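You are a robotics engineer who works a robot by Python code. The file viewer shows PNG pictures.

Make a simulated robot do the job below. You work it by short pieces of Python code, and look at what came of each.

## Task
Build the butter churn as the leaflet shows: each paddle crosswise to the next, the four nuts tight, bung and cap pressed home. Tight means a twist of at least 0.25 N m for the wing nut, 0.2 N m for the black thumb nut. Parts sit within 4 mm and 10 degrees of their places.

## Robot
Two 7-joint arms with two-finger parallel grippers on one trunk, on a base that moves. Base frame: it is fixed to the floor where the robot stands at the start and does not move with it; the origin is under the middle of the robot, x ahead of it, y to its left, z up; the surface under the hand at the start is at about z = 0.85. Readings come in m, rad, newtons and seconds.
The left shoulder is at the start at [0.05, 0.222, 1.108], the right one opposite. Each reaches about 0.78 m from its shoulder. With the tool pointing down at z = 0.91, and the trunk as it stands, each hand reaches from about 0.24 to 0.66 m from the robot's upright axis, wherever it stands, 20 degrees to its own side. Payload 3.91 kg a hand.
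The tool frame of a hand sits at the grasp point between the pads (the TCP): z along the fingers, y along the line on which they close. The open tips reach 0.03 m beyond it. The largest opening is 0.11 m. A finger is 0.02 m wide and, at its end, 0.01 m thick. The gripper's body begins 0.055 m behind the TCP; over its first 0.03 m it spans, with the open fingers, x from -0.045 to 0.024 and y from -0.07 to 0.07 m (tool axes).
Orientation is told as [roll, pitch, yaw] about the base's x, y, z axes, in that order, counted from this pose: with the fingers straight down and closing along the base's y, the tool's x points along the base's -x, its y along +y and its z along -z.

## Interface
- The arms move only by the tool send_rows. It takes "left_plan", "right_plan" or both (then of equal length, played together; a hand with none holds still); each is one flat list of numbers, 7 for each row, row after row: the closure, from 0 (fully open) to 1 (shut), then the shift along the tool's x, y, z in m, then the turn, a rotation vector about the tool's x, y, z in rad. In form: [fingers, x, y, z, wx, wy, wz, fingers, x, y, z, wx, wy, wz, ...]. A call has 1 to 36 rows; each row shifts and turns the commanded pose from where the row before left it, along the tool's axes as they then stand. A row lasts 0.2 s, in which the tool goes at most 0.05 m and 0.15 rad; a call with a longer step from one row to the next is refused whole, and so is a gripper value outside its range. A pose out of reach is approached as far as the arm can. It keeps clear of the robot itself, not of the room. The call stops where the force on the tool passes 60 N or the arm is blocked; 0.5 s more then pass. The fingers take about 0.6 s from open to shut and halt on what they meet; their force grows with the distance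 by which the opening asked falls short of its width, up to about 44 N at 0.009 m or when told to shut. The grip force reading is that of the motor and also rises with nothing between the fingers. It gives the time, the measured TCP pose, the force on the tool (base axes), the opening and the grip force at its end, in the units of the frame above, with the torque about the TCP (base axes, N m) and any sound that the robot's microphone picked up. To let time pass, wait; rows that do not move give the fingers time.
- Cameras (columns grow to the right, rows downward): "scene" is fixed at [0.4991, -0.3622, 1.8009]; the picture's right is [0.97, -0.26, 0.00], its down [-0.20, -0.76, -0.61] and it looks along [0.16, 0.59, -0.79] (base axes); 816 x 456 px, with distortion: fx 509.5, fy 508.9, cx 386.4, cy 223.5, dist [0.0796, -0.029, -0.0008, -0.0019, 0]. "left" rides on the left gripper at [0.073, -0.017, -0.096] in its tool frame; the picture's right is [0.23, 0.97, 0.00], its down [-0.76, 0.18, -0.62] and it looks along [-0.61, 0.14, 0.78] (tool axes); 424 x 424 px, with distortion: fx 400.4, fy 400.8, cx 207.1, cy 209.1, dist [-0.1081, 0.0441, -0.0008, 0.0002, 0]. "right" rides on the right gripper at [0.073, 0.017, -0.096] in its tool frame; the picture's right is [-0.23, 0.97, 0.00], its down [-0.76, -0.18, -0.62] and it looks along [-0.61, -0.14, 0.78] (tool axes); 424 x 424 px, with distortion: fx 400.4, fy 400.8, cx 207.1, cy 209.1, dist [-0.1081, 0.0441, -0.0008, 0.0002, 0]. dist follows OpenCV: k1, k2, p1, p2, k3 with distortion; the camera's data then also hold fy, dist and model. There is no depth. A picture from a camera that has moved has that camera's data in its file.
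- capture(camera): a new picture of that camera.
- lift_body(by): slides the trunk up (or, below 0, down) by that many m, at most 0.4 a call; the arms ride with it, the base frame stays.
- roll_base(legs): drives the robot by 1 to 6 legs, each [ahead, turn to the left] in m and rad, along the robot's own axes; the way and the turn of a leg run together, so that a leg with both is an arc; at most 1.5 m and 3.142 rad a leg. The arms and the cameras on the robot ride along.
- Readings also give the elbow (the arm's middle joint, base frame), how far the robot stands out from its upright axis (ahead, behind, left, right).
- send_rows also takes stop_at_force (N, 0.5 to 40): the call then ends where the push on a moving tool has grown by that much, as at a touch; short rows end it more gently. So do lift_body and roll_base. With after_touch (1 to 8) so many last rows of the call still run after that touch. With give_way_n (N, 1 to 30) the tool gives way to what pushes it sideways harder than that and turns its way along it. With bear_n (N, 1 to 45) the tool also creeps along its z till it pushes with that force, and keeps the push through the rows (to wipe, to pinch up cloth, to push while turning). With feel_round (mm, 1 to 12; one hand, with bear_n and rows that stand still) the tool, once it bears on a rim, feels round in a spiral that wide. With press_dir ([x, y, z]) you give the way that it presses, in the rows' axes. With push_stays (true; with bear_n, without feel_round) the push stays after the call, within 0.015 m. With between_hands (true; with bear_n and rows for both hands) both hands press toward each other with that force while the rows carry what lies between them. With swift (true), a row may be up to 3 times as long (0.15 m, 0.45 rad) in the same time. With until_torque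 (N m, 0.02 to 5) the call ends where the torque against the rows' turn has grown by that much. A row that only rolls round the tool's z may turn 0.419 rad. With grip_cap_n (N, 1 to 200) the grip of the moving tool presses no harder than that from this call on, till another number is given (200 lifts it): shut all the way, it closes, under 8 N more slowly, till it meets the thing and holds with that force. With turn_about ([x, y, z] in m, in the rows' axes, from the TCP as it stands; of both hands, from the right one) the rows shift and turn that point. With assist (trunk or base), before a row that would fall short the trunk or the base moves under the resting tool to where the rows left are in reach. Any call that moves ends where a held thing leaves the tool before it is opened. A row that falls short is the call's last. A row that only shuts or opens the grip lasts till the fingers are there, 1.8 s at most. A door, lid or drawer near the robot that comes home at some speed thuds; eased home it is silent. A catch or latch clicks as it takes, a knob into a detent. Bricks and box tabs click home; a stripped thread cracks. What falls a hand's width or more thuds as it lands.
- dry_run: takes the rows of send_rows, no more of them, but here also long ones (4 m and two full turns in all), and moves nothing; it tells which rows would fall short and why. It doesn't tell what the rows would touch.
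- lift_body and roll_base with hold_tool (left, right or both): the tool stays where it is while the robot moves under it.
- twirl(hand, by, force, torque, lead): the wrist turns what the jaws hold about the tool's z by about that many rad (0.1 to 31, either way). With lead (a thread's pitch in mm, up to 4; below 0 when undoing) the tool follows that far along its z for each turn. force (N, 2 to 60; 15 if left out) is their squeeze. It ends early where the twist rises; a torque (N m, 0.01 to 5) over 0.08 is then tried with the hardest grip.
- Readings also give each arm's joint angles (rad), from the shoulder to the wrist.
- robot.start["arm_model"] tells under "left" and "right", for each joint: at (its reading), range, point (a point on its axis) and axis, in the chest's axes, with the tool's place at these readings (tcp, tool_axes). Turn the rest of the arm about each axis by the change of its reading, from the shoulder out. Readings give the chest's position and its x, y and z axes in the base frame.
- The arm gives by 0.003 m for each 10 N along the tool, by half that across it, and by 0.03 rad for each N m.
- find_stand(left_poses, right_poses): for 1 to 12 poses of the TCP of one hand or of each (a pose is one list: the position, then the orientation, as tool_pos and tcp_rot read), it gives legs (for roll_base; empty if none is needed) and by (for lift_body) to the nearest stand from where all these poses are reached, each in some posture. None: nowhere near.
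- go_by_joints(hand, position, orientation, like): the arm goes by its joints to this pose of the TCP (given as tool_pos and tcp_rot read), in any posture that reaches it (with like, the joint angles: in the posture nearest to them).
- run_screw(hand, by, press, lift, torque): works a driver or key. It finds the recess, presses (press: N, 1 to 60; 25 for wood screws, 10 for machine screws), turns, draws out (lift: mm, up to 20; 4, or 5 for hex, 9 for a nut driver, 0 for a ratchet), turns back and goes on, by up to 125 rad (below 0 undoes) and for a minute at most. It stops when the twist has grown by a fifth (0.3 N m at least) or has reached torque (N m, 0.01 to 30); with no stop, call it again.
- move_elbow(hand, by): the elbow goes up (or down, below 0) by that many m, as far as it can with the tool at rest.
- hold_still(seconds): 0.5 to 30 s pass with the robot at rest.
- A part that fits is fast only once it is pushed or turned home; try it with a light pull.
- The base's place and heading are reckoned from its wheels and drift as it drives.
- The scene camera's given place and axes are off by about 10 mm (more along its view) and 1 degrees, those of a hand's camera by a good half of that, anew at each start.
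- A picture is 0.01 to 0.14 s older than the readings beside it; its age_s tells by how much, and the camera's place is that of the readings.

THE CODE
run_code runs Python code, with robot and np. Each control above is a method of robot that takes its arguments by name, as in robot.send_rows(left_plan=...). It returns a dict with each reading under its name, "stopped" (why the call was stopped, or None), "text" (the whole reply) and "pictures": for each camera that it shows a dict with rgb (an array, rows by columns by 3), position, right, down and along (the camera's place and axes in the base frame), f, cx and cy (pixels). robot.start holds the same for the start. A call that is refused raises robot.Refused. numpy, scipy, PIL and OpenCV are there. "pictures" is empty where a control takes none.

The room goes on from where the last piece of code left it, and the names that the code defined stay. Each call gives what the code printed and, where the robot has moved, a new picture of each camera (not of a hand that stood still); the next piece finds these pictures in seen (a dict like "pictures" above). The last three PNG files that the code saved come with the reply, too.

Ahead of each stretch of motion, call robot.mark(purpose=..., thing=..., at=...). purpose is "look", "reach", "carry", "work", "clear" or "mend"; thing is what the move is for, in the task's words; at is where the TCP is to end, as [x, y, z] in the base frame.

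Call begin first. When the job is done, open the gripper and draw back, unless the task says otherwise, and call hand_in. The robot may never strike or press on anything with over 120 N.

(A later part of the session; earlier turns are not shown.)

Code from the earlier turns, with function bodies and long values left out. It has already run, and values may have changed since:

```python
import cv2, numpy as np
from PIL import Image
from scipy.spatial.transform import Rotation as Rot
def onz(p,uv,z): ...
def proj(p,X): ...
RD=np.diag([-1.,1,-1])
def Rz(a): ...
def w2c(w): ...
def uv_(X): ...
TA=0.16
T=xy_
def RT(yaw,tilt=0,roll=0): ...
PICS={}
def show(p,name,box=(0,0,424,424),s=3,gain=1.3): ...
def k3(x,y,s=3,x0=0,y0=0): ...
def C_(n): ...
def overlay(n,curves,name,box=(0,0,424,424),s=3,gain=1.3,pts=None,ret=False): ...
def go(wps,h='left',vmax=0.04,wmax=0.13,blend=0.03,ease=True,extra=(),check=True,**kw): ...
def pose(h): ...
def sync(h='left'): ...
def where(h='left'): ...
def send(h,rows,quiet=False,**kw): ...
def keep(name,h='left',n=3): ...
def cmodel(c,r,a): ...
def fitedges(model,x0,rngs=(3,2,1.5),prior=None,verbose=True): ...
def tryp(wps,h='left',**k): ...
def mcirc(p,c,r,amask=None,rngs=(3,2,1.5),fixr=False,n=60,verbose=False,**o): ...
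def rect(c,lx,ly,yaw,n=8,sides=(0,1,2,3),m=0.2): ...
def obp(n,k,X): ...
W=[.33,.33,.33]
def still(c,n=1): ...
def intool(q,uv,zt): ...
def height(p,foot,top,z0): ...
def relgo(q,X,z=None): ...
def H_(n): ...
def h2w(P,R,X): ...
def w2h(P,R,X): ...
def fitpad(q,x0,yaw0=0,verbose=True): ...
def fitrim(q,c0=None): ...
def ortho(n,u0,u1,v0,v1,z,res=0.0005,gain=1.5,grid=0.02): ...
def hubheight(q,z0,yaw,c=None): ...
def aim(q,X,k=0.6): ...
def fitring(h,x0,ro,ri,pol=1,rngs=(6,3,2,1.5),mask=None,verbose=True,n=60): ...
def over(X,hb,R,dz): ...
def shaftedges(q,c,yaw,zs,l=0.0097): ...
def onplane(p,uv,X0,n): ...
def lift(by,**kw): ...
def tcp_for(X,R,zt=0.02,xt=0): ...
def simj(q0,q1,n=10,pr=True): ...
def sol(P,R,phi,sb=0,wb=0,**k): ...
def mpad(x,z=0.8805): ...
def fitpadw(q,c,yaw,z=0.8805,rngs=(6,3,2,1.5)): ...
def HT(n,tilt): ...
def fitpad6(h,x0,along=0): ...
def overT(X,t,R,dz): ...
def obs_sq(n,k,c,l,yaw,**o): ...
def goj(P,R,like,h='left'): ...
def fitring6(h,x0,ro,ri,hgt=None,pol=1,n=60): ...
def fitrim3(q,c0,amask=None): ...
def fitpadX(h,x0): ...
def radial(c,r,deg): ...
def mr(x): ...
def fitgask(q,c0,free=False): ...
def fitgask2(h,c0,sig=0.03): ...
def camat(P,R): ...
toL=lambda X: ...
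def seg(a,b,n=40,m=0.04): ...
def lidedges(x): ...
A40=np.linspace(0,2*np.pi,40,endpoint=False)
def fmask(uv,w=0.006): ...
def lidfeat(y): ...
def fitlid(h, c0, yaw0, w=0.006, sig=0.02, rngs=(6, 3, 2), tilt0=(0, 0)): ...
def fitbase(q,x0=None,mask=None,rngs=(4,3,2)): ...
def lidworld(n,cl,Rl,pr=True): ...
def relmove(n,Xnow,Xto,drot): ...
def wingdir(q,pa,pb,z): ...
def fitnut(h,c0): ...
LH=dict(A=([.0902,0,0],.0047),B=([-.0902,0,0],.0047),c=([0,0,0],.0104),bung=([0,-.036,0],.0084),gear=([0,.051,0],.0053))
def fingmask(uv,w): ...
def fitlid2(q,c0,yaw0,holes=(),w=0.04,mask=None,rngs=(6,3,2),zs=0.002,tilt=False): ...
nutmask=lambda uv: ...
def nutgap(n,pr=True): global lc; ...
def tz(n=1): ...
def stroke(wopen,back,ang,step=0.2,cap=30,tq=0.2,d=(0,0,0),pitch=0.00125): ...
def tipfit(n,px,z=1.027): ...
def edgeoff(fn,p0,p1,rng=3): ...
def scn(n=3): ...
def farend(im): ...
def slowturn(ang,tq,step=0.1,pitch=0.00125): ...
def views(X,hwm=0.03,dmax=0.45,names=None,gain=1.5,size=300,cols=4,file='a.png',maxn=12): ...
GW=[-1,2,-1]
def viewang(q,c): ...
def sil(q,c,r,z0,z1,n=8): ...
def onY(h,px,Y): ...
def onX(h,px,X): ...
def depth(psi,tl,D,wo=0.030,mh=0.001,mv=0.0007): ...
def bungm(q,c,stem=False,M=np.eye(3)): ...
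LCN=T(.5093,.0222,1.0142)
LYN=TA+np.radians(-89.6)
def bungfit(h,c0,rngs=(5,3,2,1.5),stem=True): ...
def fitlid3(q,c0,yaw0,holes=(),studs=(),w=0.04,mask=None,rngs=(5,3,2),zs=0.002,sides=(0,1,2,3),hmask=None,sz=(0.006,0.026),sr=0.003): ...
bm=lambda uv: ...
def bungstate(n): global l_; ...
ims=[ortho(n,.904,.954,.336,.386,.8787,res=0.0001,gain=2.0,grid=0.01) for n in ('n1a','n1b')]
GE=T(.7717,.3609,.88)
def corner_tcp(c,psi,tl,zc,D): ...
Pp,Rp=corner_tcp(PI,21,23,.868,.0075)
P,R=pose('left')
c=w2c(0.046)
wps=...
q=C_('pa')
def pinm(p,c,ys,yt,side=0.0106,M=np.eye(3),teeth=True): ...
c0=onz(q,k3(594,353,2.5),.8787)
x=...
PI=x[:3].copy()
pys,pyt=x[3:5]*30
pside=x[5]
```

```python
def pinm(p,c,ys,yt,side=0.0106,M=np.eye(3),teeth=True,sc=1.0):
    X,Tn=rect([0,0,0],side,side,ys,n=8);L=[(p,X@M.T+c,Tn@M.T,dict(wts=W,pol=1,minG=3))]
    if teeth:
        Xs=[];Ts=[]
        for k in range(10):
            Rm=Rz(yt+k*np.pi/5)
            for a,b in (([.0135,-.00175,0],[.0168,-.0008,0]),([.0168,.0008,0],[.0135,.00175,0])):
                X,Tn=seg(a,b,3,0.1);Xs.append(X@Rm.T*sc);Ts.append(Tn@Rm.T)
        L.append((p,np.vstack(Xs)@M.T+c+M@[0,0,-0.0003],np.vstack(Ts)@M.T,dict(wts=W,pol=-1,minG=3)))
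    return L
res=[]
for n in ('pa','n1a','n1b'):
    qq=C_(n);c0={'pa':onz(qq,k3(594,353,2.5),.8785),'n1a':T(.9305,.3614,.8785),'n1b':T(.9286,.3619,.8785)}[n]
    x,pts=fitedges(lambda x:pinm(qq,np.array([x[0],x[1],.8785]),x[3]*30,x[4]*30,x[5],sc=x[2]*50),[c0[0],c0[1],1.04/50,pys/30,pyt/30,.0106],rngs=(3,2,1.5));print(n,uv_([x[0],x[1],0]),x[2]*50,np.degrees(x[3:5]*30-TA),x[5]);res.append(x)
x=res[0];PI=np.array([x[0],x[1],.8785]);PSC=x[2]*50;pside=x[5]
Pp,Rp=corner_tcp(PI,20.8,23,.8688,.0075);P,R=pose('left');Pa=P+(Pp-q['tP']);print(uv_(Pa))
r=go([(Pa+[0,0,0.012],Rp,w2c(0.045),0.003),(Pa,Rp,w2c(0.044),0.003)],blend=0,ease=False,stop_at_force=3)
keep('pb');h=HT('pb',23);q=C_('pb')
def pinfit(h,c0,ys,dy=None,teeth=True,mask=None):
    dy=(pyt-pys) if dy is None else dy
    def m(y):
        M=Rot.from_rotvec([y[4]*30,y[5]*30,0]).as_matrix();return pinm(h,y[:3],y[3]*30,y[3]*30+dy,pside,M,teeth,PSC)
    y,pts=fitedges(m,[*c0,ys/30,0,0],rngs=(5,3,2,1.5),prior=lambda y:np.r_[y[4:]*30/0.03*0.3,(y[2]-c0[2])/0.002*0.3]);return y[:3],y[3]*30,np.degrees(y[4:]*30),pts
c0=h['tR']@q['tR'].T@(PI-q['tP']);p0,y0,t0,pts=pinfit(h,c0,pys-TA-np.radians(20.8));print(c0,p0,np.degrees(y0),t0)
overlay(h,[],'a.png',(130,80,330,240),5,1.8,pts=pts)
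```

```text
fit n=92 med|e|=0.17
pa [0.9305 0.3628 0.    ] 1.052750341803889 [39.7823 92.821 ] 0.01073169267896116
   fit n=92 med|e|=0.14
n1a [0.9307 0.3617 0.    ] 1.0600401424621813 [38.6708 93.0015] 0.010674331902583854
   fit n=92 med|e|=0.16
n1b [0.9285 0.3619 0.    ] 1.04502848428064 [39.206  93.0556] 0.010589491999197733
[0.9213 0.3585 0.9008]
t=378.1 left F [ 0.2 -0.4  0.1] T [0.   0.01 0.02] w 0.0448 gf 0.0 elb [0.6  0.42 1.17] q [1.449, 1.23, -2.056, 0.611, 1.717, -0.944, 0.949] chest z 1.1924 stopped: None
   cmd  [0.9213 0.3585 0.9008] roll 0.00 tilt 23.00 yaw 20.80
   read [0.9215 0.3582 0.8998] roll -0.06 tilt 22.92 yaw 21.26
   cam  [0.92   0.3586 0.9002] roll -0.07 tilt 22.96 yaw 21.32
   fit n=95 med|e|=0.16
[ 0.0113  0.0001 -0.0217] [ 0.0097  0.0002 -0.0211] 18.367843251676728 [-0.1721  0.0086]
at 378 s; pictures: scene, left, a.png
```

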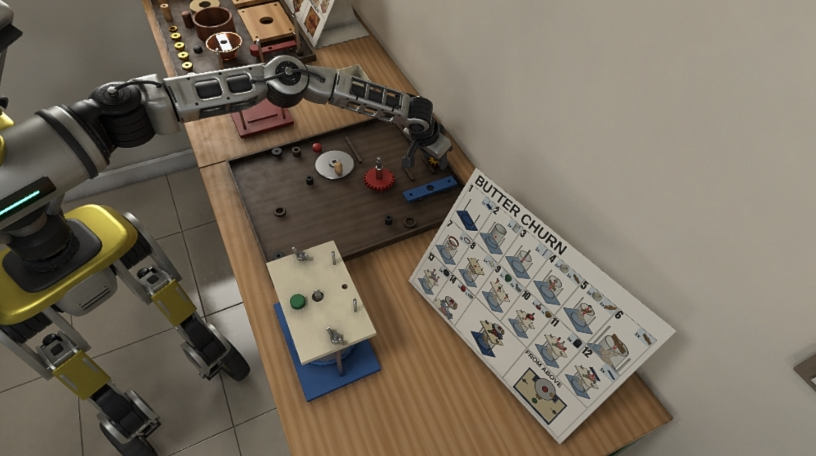

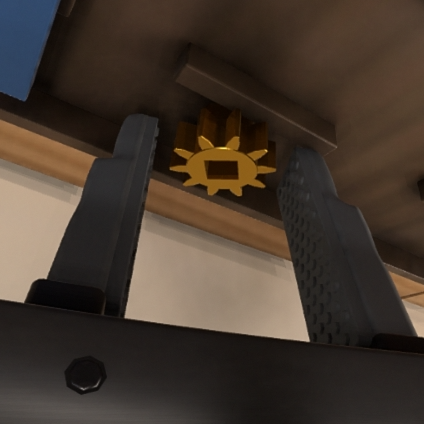

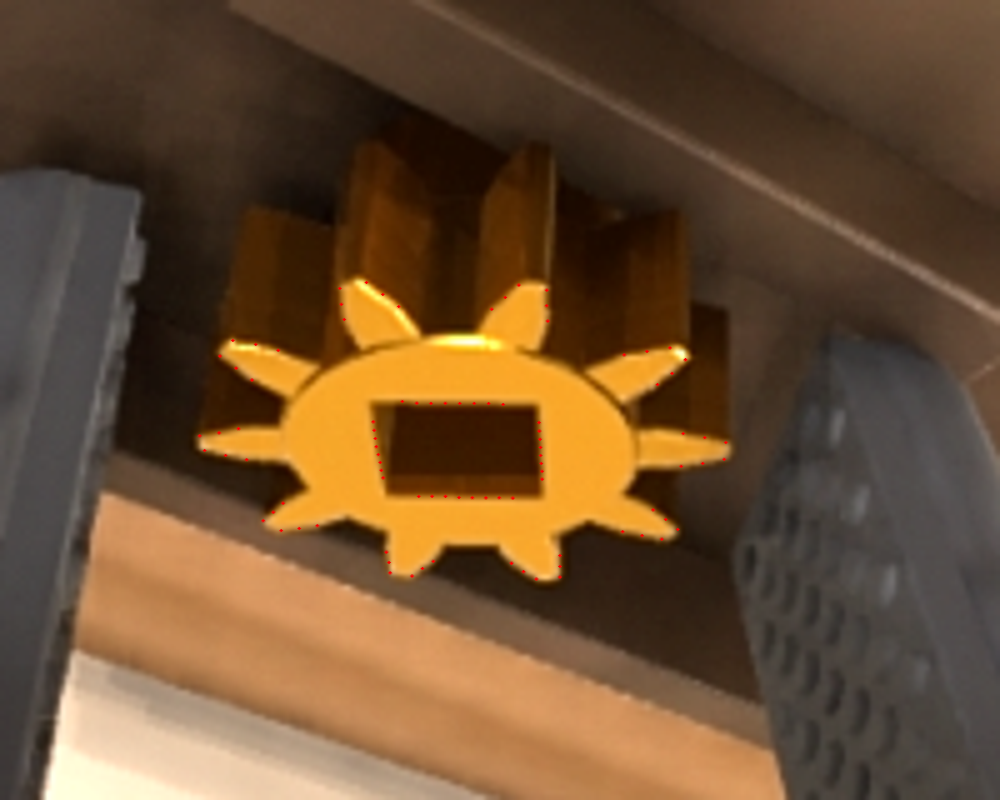

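```python
P,R=pose('left');dl=h['tR'].T@np.array([-0.0008,0,0.001])
r=send('left',[[w2c(0.039),*dl,0,0,0],[w2c(0.039),0,0,0,0,0,0]],quiet=True)
r=send('left',still(1.0,1),grip_cap_n=25)
keep('pc');h=HT('pc',23);p1,y1,t1,pts=pinfit(h,p0+[0.0008,0,-0.001],y0);print(p1,np.degrees(y1),t1)
overlay(h,[],'b.png',(130,80,330,240),5,1.8,pts=pts)
assert 0.030<r['left_grip_width']<0.037 and np.abs(t1).max()<2
psi=0.5-np.degrees(y1);Rt=RT(psi,23);tp=h['tR'].T@p1
STOP=T(.5096,.0225,1.0315);Pt=STOP+[0,0,0.022+0.007]-Rt@tp;print(psi,uv_(Pt))
P,R=pose('left')
robot.mark(purpose='carry',thing='pinion',at=list(Pt-[0,0,0.034]))
r=go([(P+[0,0,0.03],R,1.0,0.012),(P+T(-0.03,-0.01,0.105),R,1.0),(T(.66,.24,1.07),RT(5,23),1.0),(T(.545,.12,1.11),RT(-12,23),1.0),(Pt+[0,0,0.025],Rt,1.0),(Pt,Rt,1.0,0.01)])
keep('pd');h=HT('pd',23);p2,y2,t2,pts=pinfit(h,p1,y1);print(p2,np.degrees(y2),t2)
overlay('pd',[rect(STOP,0.01,0.01,TA+0.01)[0]],'a.png',s=2.5,gain=1.1,pts=pts)
```

```text
t=379.4 left F [ 1.4 -0.2  0.3] T [-0.01  0.    0.01] w 0.033 gf 25.5 elb [0.59 0.43 1.17] q [1.456, 1.234, -2.054, 0.614, 1.71, -0.948, 0.951] chest z 1.1924 stopped: None
   fit n=93 med|e|=0.13
[ 0.01    0.0001 -0.0225] 18.31927798121404 [-0.4796  0.0594]
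-17.81927798121404 [0.5001 0.0254 1.083 ]
t=384.3 left F [-0.2  0.  -1.3] T [ 0.03 -0.    0.  ] w 0.033 gf 25.6 elb [0.56 0.3  1.27] q [1.965, 0.764, -1.857, 1.824, 1.452, -1.599, 1.827] chest z 1.1898 stopped: None
   cmd  [0.5001 0.0254 1.083 ] roll -0.00 tilt 23.00 yaw -17.82
   read [0.5006 0.0234 1.0809] roll 0.11 tilt 22.98 yaw -17.65
   cam  [0.5009 0.0243 1.0808] roll 0.14 tilt 23.08 yaw -17.63
   fit n=68 med|e|=0.13
[ 0.0101  0.0002 -0.0227] 17.997403500837418 [-0.7046 -0.4991]
at 384 s; pictures: scene, left, b.png, a.png
```

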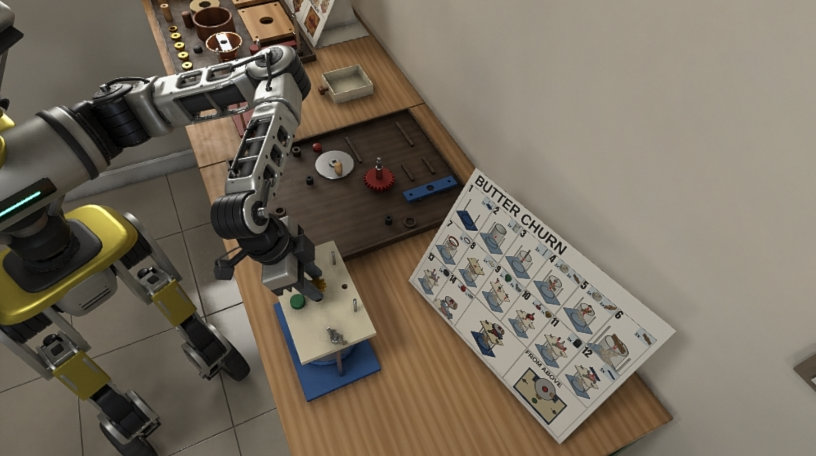

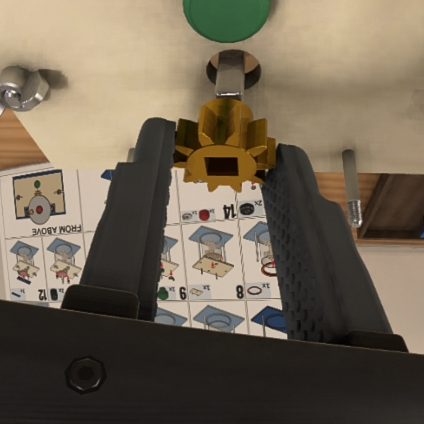

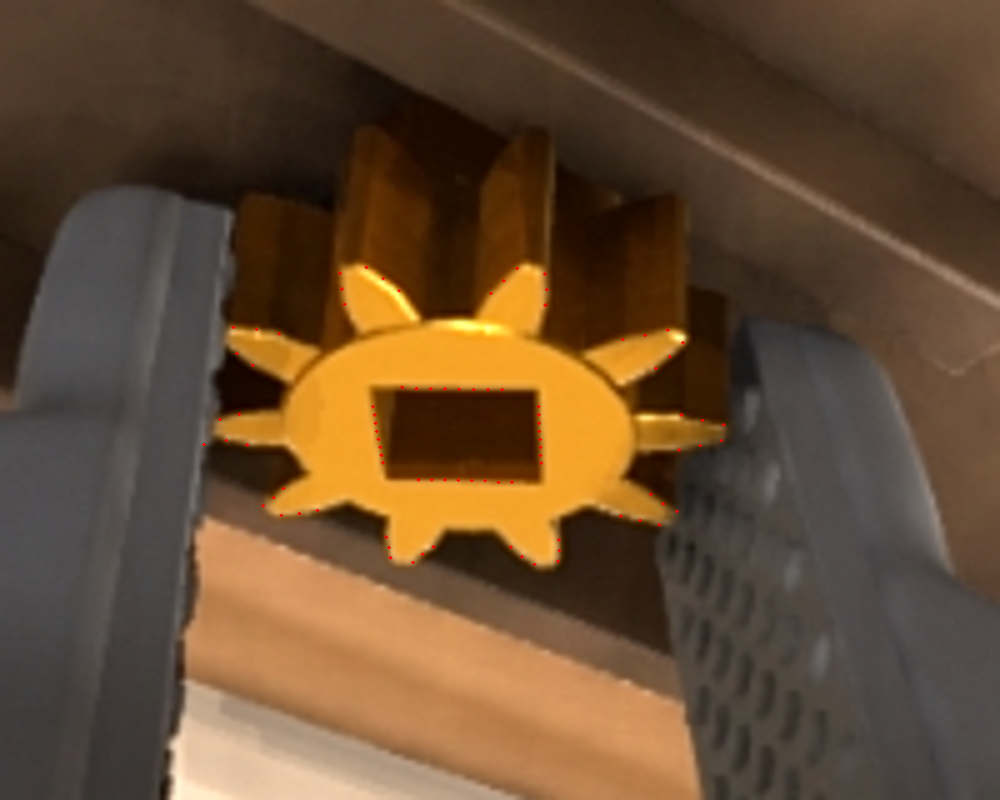

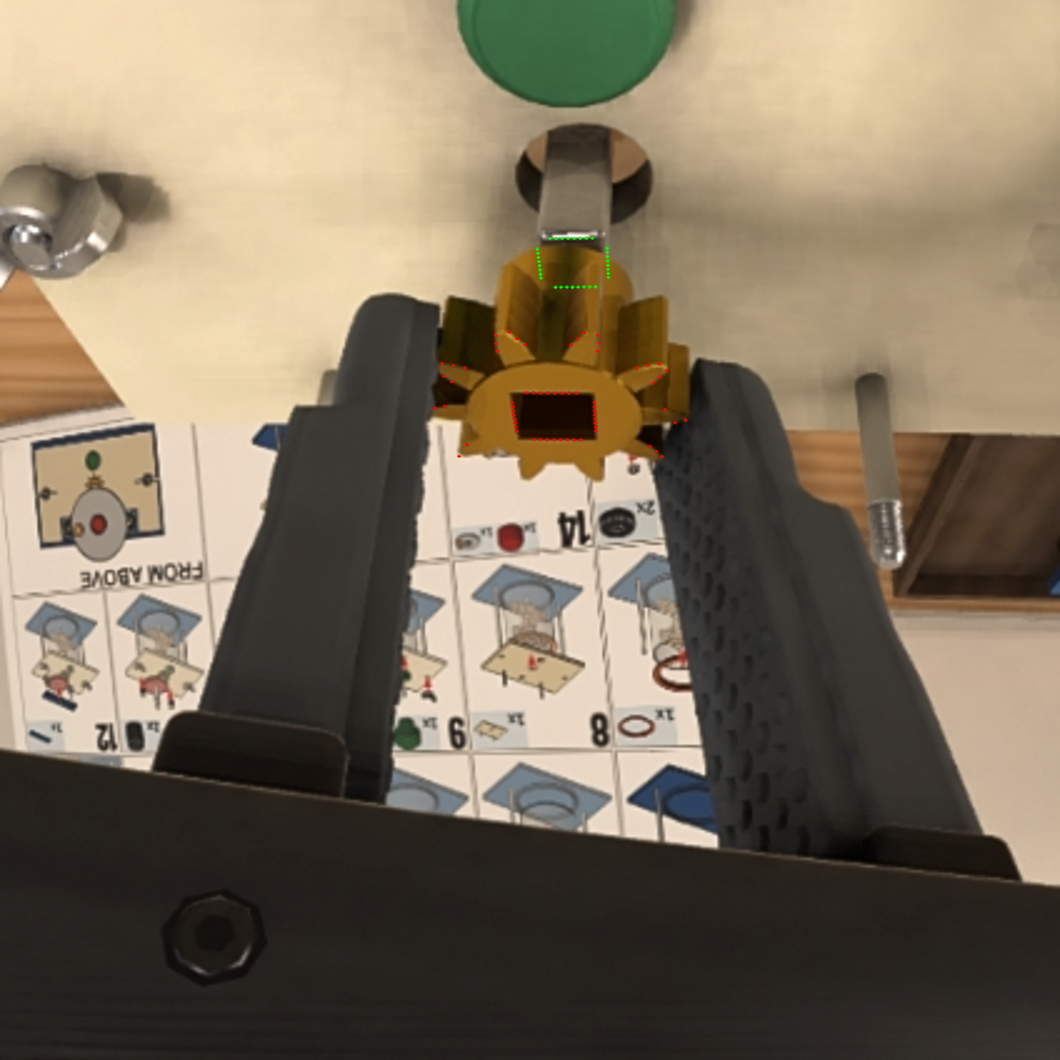

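```python
q=C_('pd')
pm=lambda uv:~((uv[:,0]>170)&(uv[:,0]<282)&(uv[:,1]>95)&(uv[:,1]<200))&~((uv[:,0]>212)&(uv[:,0]<248)&(uv[:,1]>60)&(uv[:,1]<100))&~((uv[:,0]<55)&(uv[:,1]<118))
l_,lR,pts=fitlid3(q,LCN,LYN,['c'],(-1,),w=0.033,mask=pm,sides=(0,1,2))
zt=l_[2]+0.0173
def shaftm(q,x,zt,z0):
    c=np.array([x[0],x[1],zt]);Rm=Rz(x[2]*30);K=np.array([[1,1,0],[-1,1,0],[-1,-1,0],[1,-1,0]])*0.005@Rm.T+c
    u_=proj(q,K)[:,0];L=[]
    for i in (u_.argmin(),u_.argmax()): L.append((q,*seg(K[i]-[0,0,zt-z0],K[i]-[0,0,0.002],14),dict(minG=2)))
    return L,K
x,p2_=fitedges(lambda x:shaftm(q,x,zt,l_[2]+0.002)[0]+[(q,*seg(shaftm(q,x,zt,0)[1][1]-[0,0,0.0006],shaftm(q,x,zt,0)[1][2]-[0,0,0.0006],10,0.15),dict(minG=2))],[STOP[0],STOP[1],(TA+0.01)/30],rngs=(3,2,1.5),prior=lambda x:np.array([(x[2]*30-TA-0.01)/0.02]))
SH=np.array([x[0],x[1],zt]);print('shaft',uv_(SH),np.degrees(x[2]*30-TA))
M=q['tR']@h['tR'].T;pt=q['tP']+M@p2;print('pinion top',uv_(pt),'yaw',np.degrees(np.arctan2((M@Rz(y2))[1,0],(M@Rz(y2))[0,0])-TA))
overlay('pd',[rect(SH,0.01,0.01,x[2]*30)[0],cmodel(l_,0.0104,A40)[0],cmodel(pt-[0,0,0.022],0.01,A40)[0],rect([SH[0],SH[1],l_[2]],0.01,0.01,x[2]*30)[0]],'a.png',(190,40,275,130),11,1.2,pts=p2_)
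```

```text
fit n=101 med|e|=0.14
lid [0.5096 0.0232 1.0135] -89.71
   fit n=35 med|e|=0.15
shaft [0.5108 0.0222 1.0308] -0.6860501083002244
pinion top [0.5106 0.0214 1.0581] yaw 0.42664507291338666
at 384 s; pictures: a.png
```

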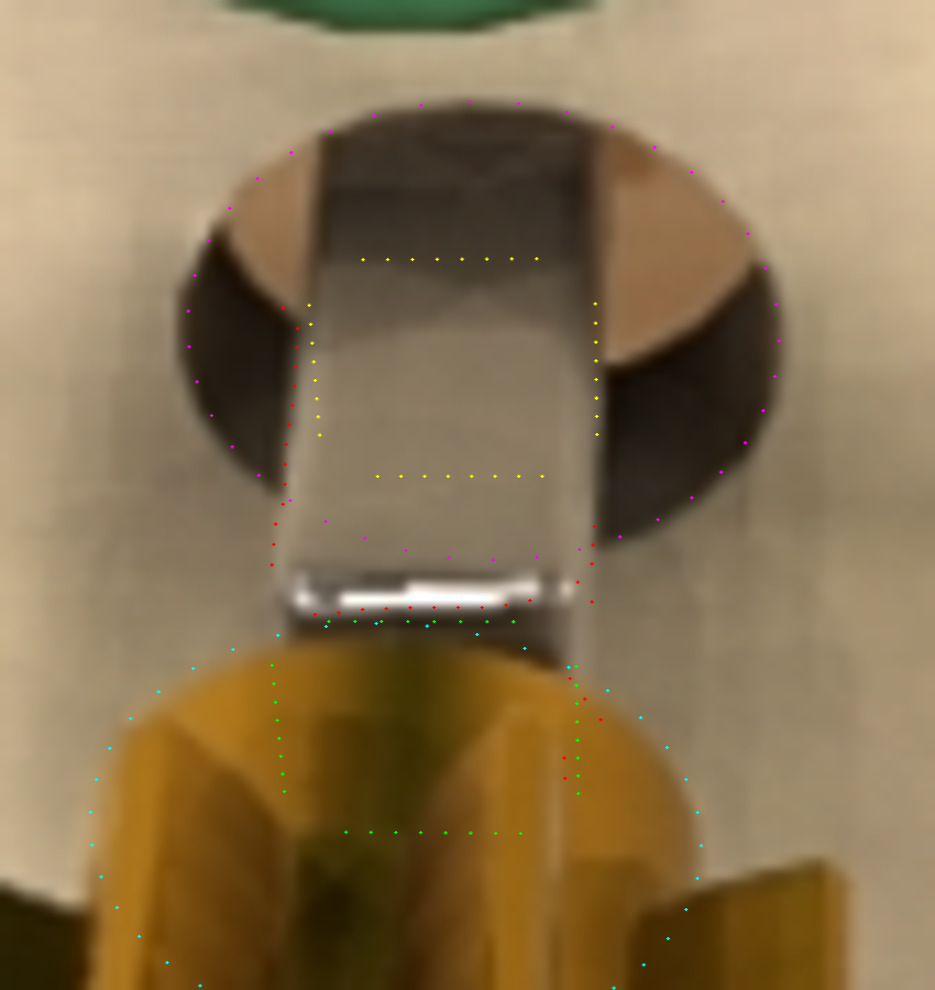

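```python
ims=[]
for n in ('n1d','n1e','n1j','n2m','rg'):
    qq=C_(n);ims.append(cv2.resize(ortho(n,.4996,.5196,.0125,.0325,1.0315,res=0.00005,gain=1.3,grid=0.005)[:400,:400],(400,400)))
ims.append(ortho('pd',.4996,.5196,.0125,.0325,1.0308,res=0.00005,gain=1.3,grid=0.005)[:400,:400])
Image.fromarray(np.vstack([np.hstack(ims[:3]),np.hstack(ims[3:])])).save('a.png')
```

```text
at 384 s; pictures: a.png
```

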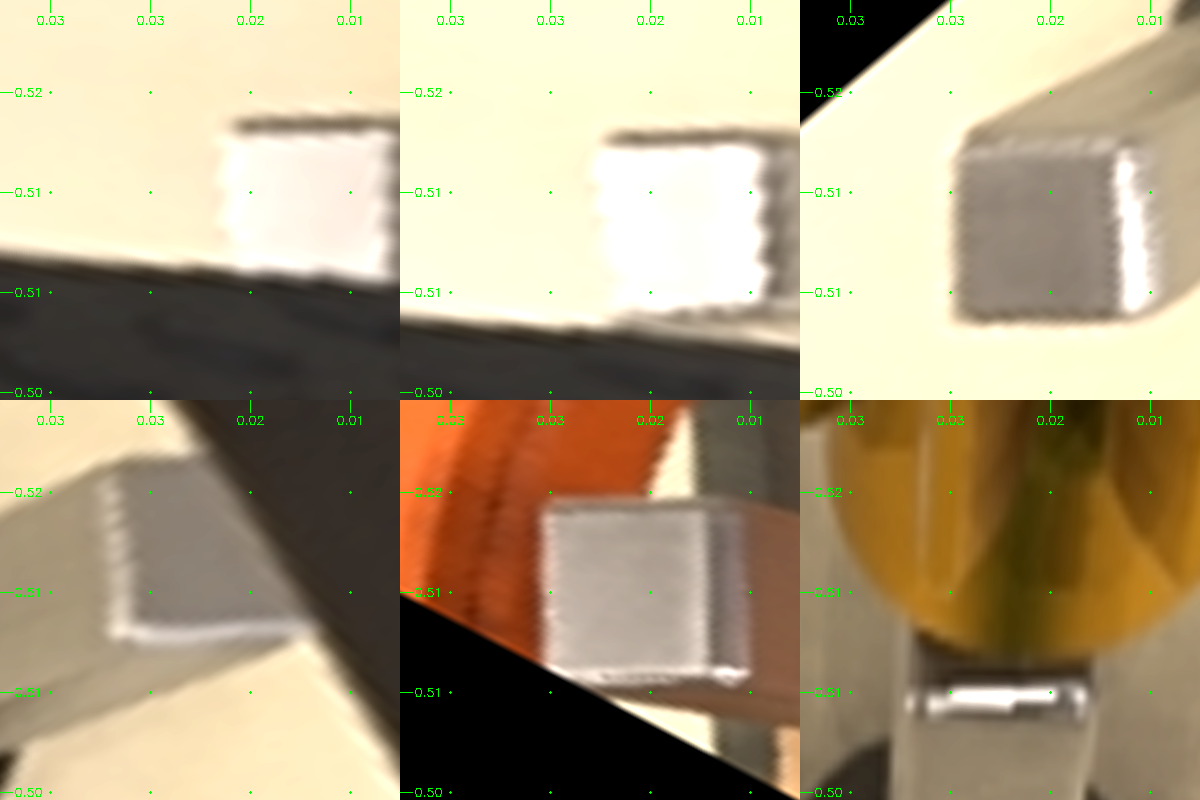

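```python
P1,R1_=relmove('pd',pt,pt+T(-0.0010,0.0012,-0.001),T(0,0,np.radians(1.4)))
r=go([(P1,R1_,1.0,0.0012),(P1+[0,0,-0.009],R1_,1.0,0.002),(P1+T(0,0.0004,-0.038),R1_,1.0,0.0035)],blend=0,ease=False,stop_at_force=4)
def pinstate(n):
    global l_
    keep(n);q=C_(n);h=HT(n,23);p3,y3,t3,pts=pinfit(h,p2,y2);print('in hand',p3,np.degrees(y3),t3)
    l_,lR,p2_=fitlid3(q,l_,LYN,[],(-1,),w=0.033,mask=pm,sides=(0,1,2))
    M=q['tR']@h['tR'].T;pt=q['tP']+M@p3;print('pinion top',uv_(pt),'rel lid',uv_(pt-l_))
    overlay(n,[cmodel(l_,0.0104,A40)[0]],'a.png',(150,60,300,210),7,1.3,pts=pts);return pt
pt=pinstate('pe')
```

```text
t=387.3 left F [-0.3  1.3  0.4] T [0.03 0.01 0.  ] w 0.033 gf 25.5 elb [0.57 0.3  1.27] q [1.944, 0.761, -1.895, 1.841, 1.429, -1.562, 1.88] chest z 1.1891 stopped: stopped in row 13 (left hand): the force on the tool changed by as much as was asked; the commanded pose now lies on the row's line, as far along as the tool got
    stopped in row 13 (left hand): the force on the tool changed by as much as was asked; the commanded pose now lies on the row's line, as far along as the tool got
   cmd  [0.4999 0.0258 1.0599] roll -0.01 tilt 23.00 yaw -16.30
   read [0.4997 0.0258 1.0607] roll 0.00 tilt 22.98 yaw -16.33
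   cam  [0.5001 0.0258 1.0592] roll -0.02 tilt 23.03 yaw -16.27
   fit n=70 med|e|=0.11
in hand [ 0.0102  0.0002 -0.0228] 18.273032469564516 [-0.4795 -0.2897]
   fit n=73 med|e|=0.12
lid [0.5122 0.0212 1.0135] -89.55
pinion top [0.51   0.0231 1.0364] rel lid [-0.0022  0.0019  0.0229]
at 387 s; pictures: scene, left, a.png
```

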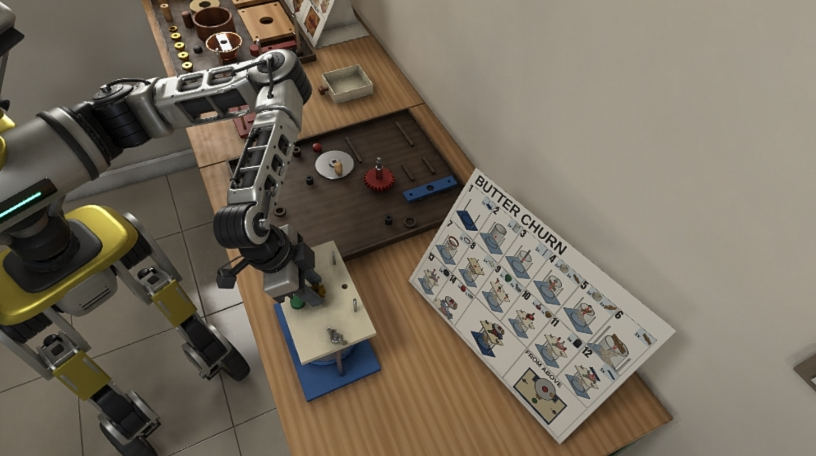

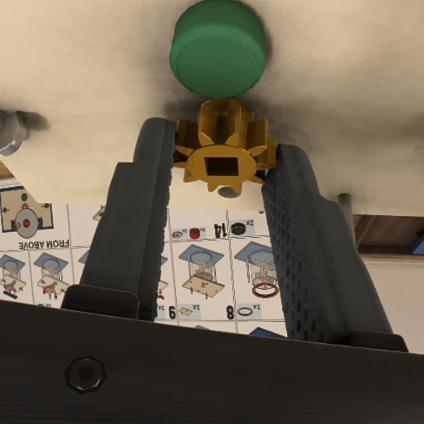

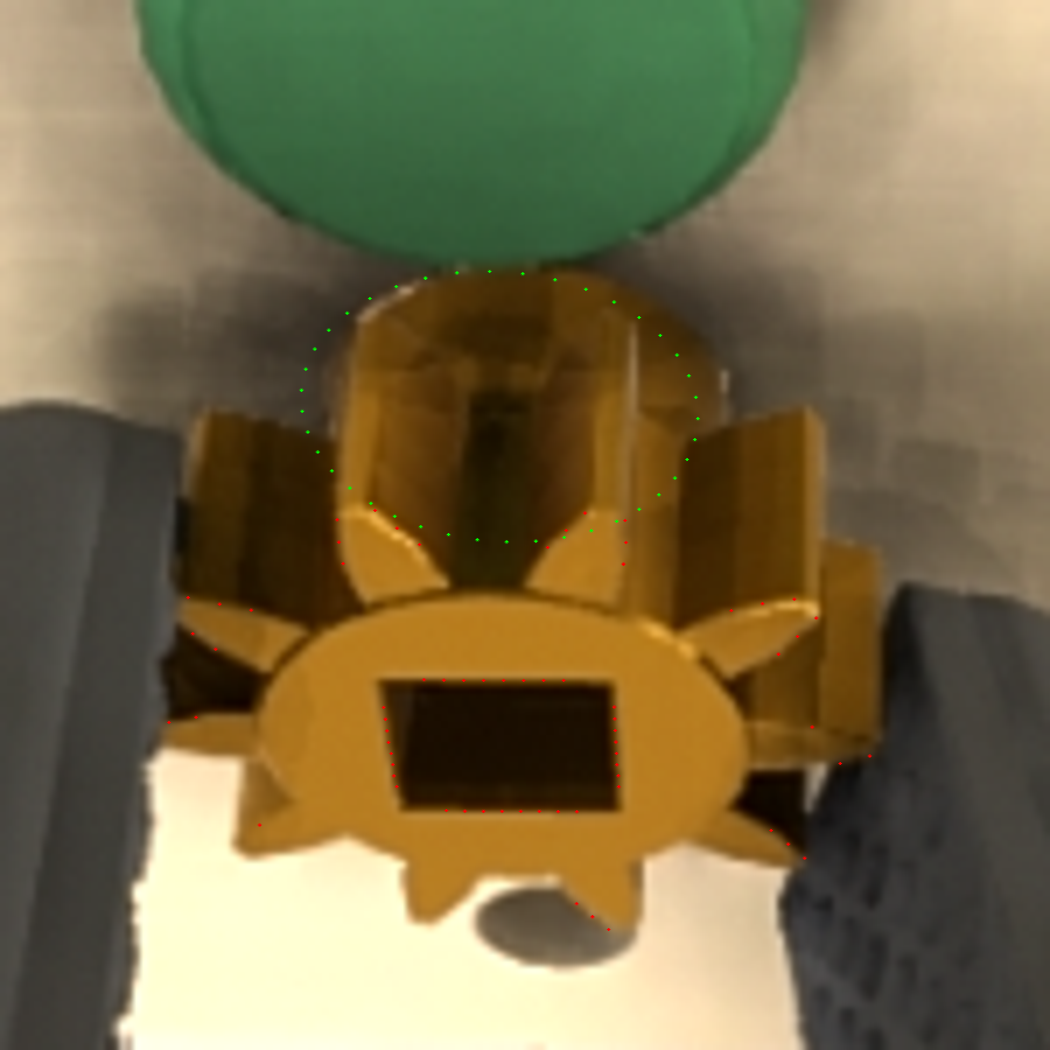

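```python
q=C_('pe')
cg,rg,_=mcirc(q,onz(q,k3(556,927,7,150,60),1.0138),0.0053,wts=W,pol=1,amask=lambda uv,a:(uv[:,1]>192)|(uv[:,0]<226));print('gear hole',uv_(cg),rg)
pm2=lambda uv:~((uv[:,0]>170)&(uv[:,0]<282)&(uv[:,1]>95)&(uv[:,1]<189))&~((uv[:,0]>228)&(uv[:,0]<245)&(uv[:,1]>180)&(uv[:,1]<194))&~((uv[:,0]<35)&(uv[:,1]<165))
l0=cg-Rz(LYN)@[0,.051,0]
l_,lR,p2_=fitlid3(q,l0,LYN,['gear'],(-1,),w=0.033,mask=pm2,sides=(0,1,2),rngs=(3,2,1.5))
print('pinion rel',uv_(pt-l_))
qd=C_('pd');cb,rb,_=mcirc(q,onz(q,(217.5,62),1.0282),0.011,wts=GW,pol=-1,amask=lambda uv,a:uv[:,1]>75,fixr=True);print('bung',uv_(cb),uv_(l_+lR@LH['bung'][0]))
overlay('pe',[cmodel(l_,0.0104,A40)[0],cmodel(pt-[0,0,0.022],0.01,A40)[0]],'a.png',(185,85,265,145),13,1.6)
overlay('pe',[],'b.png',s=2,gain=1.1,pts=p2_)
```

```text
gear hole [0.5627 0.0229 1.0138] 0.005409902270377309
   fit n=93 med|e|=0.12
lid [0.5104 0.0225 1.0146] -89.56
pinion rel [-0.0004  0.0007  0.0218]
bung [0.4755 0.0236 1.0282] [0.4744 0.0222 1.0146]
at 387 s; pictures: a.png, b.png
```

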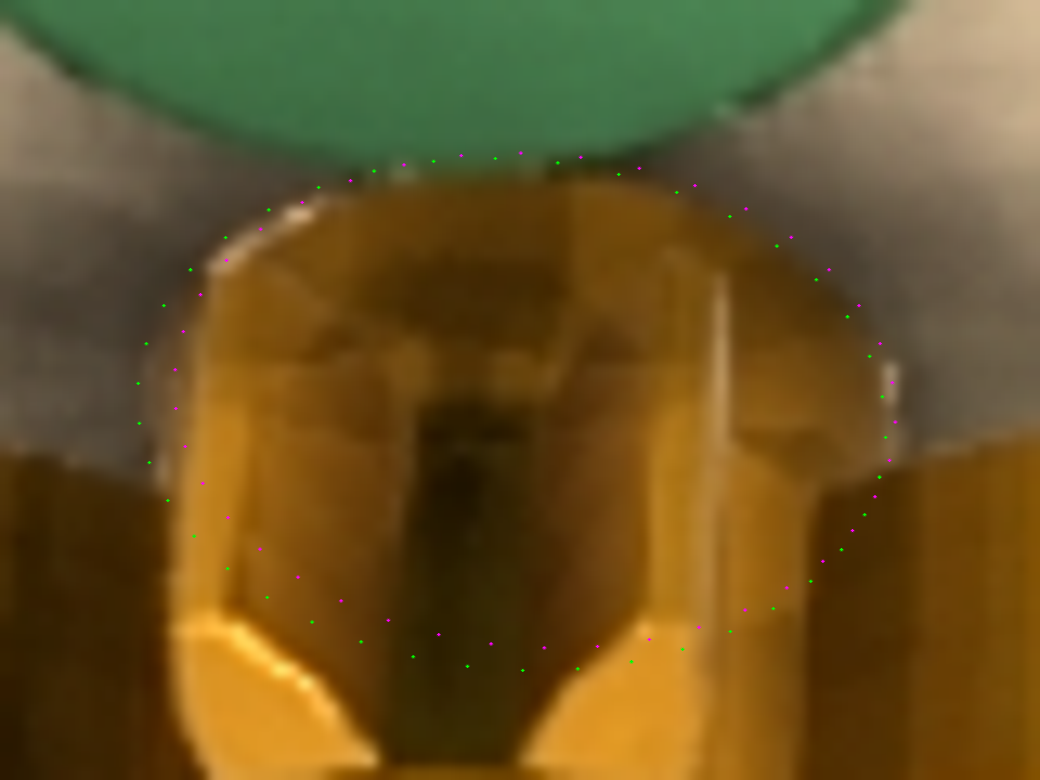

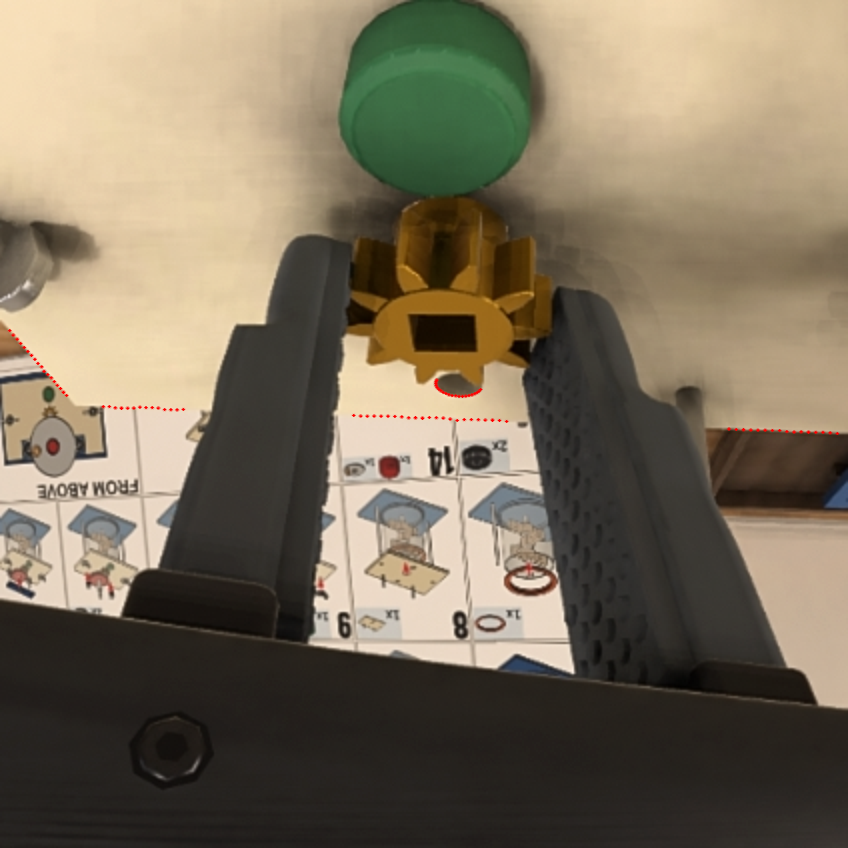

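```python
P,R=pose('left');d=T(0.0002,-0.0007,0)
r=go([(P+d+[0,0,0.0003],R,1.0,0.0008),(P+d+[0,0,-0.003],R,1.0,0.0015),(P+d+[0,0,-0.016],R,1.0,0.003)],blend=0,ease=False,stop_at_force=4)
def pinstate(n):
    global l_
    keep(n);q=C_(n);h=HT(n,23);p3,y3,t3,pts=pinfit(h,p2,y2);print('in hand',p3,np.degrees(y3),t3)
    l_,lR,p2_=fitlid3(q,l_,LYN,['gear'],(-1,),w=0.033,mask=pm2,sides=(0,1,2))
    M=q['tR']@h['tR'].T;pt=q['tP']+M@p3;print('pinion top',uv_(pt),'rel lid',uv_(pt-l_),'yaw',np.degrees(np.arctan2((M@Rz(y3))[1,0],(M@Rz(y3))[0,0])-TA))
    overlay(n,[cmodel(l_,0.0104,A40)[0]],'a.png',(130,60,320,250),5.5,1.3,pts=np.vstack([pts,p2_]));return pt
pt=pinstate('pf')
```

```text
t=388.6 left F [ 0.  -0.6  0.1] T [0.01 0.02 0.  ] w 0.033 gf 25.3 elb [0.57 0.3  1.26] q [1.941, 0.754, -1.892, 1.831, 1.429, -1.562, 1.874] chest z 1.1891 stopped: stopped in row 4 (left hand): the force on the tool changed by as much as was asked; the commanded pose now lies on the row's line, as far along as the tool got
    stopped in row 4 (left hand): the force on the tool changed by as much as was asked; the commanded pose now lies on the row's line, as far along as the tool got
   cmd  [0.5001 0.0234 1.06  ] roll 0.08 tilt 23.04 yaw -16.30
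   read [0.5008 0.0236 1.0601] roll 0.11 tilt 22.98 yaw -16.33
   cam  [0.4995 0.0232 1.0599] roll 0.04 tilt 23.10 yaw -16.26
   fit n=73 med|e|=0.13
in hand [ 0.0102  0.0002 -0.0228] 18.213737691358745 [-0.5312 -0.2911]
   fit n=94 med|e|=0.11
lid [0.5092 0.0222 1.0155] -89.6
pinion top [0.5094 0.0205 1.0371] rel lid [ 0.0003 -0.0017  0.0216] yaw 1.9654901932226383
at 389 s; pictures: scene, a.png
```

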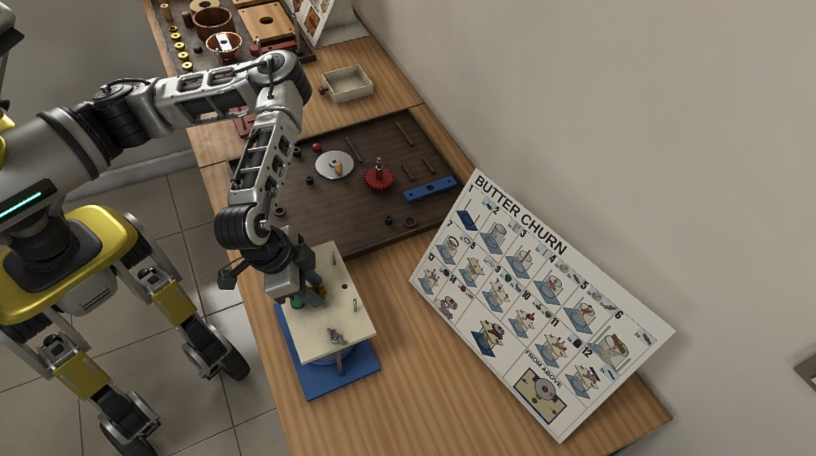

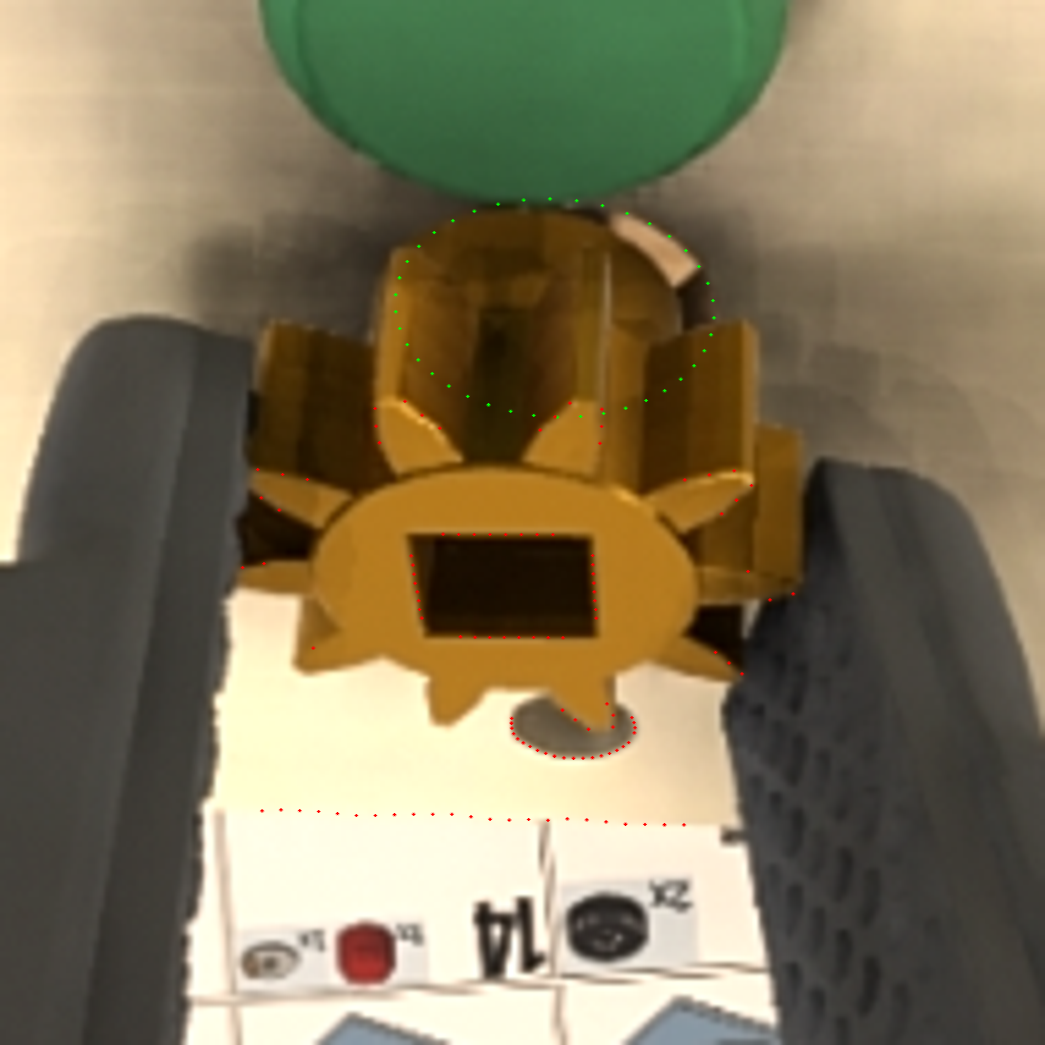

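```python
P,R=pose('left');dn=list(R.T@np.array([0,0,-1.0]));dl=R.T@T(-0.0002,0.0011,0.0004)
send('left',[[1.0,*dl,0,0,0],[1.0,0,0,0,0,0,0]],quiet=True);where()
r=send('left',still(1.0,10),bear_n=6,press_dir=dn,feel_round=2);where()
pt=pinstate('pg')
```

```text
cmd  [0.4999 0.0245 1.0604] roll 0.08 tilt 23.04 yaw -16.30
   read [0.501  0.0239 1.0599] roll 0.06 tilt 22.98 yaw -16.27
   cam  [0.5008 0.023  1.0579] roll -0.01 tilt 23.05 yaw -16.37
t=395.7 left F [-1.1 -3.1  0. ] T [-0.1  -0.   -0.05] w 0.033 gf 25.6 elb [0.57 0.3  1.26] q [1.913, 0.777, -1.885, 1.855, 1.396, -1.55, 1.916] chest z 1.189 stopped: stopped in row 10 (left hand): it sank and bears again, or is held from two sides; the commanded pose is now the measured one
    the left tool went since the first touch: [0.0004, 0.0017, 0.0002] | stopped in row 10 (left hand): it sank and bears again, or is held from two sides; the commanded pose is now the measured one
   cmd  [0.5019 0.0255 1.0491] roll -1.36 tilt 23.12 yaw -14.37
   read [0.5021 0.0257 1.0491] roll -1.32 tilt 23.15 yaw -14.38
   cam  [0.5016 0.0252 1.0491] roll -1.40 tilt 23.10 yaw -14.37
   fit n=57 med|e|=0.12
in hand [ 0.0101  0.0002 -0.0226] 18.38346146240681 [-0.3437 -0.6927]
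   fit n=98 med|e|=0.12
lid [0.51   0.0214 1.0144] -89.65
pinion top [0.5113 0.0223 1.0265] rel lid [0.0013 0.001  0.012 ] yaw 3.4655254693743593
at 396 s; pictures: scene, left, a.png
```

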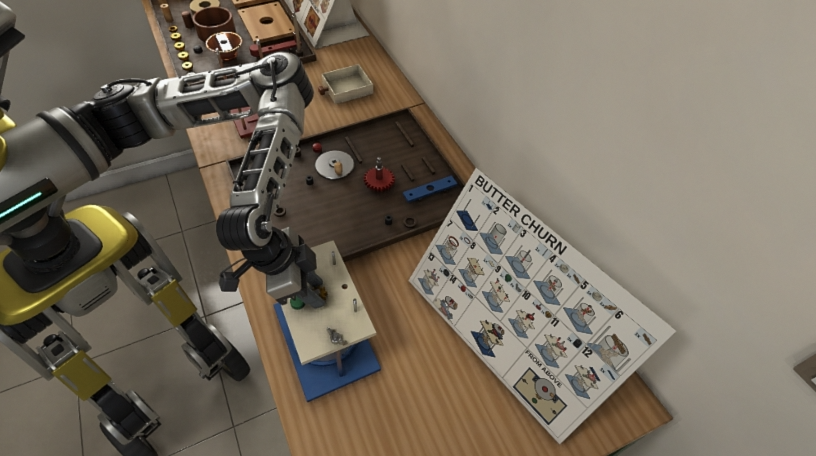

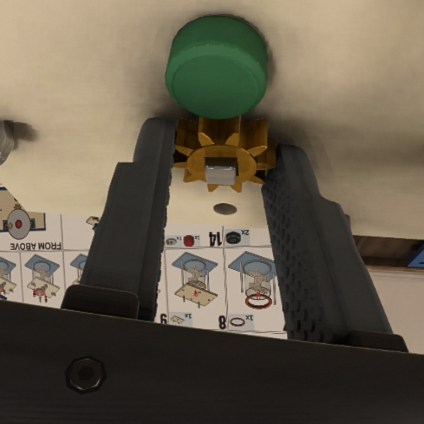

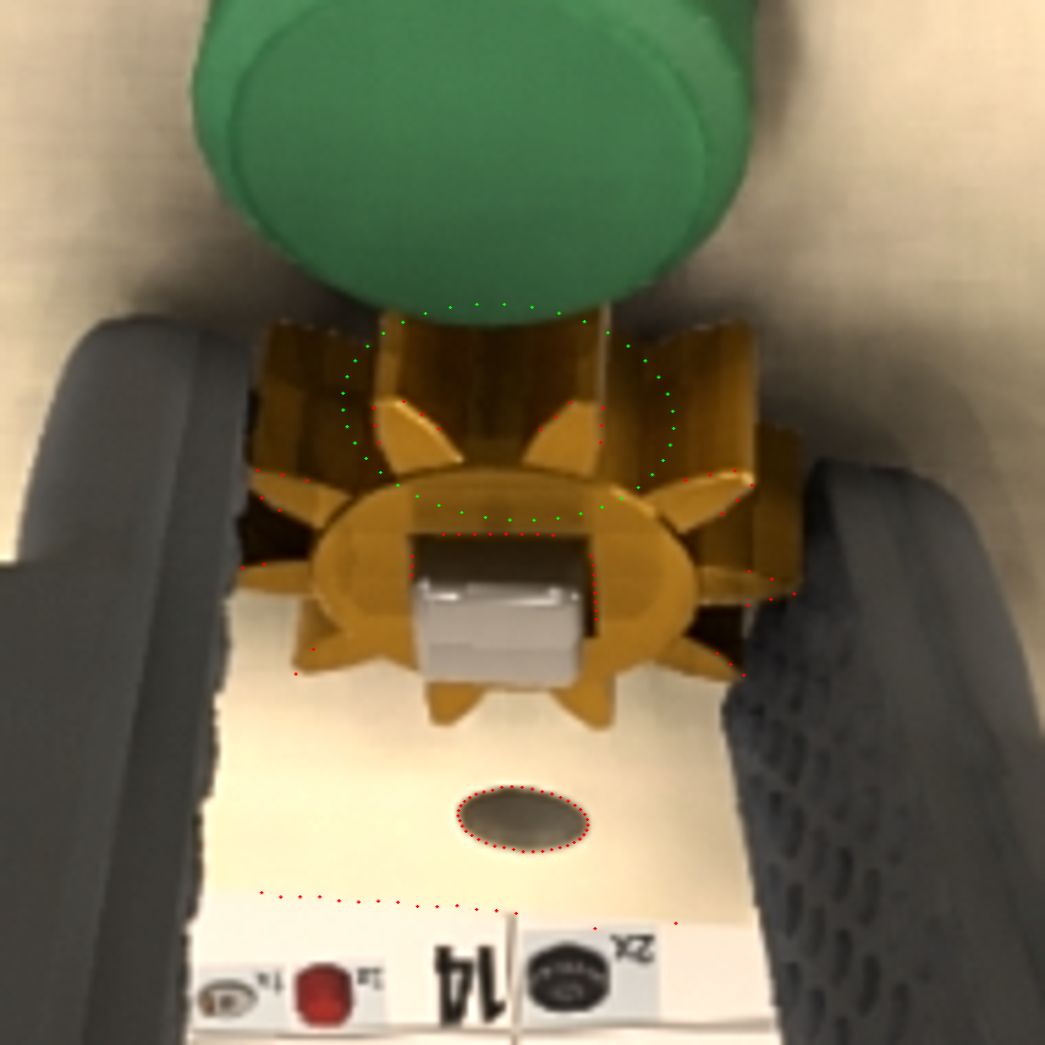

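```python
ims=[]
for n in ('s1','p3_0','la','n2a'):
    ims.append(ortho(n,.7217,.8217,.311,.411,.8785,res=0.0002,gain=1.6,grid=0.01)[:500,:500])
Image.fromarray(np.vstack([np.hstack(ims[:2]),np.hstack(ims[2:])])).save('a.png')
show(PICS['p3_0'],'b.png',(340,100,424,240),8,1.5)
show(PICS['s1'],'c.png',(140,135,200,210),12,1.5)
```

```text
at 396 s; pictures: a.png, b.png, c.png
```

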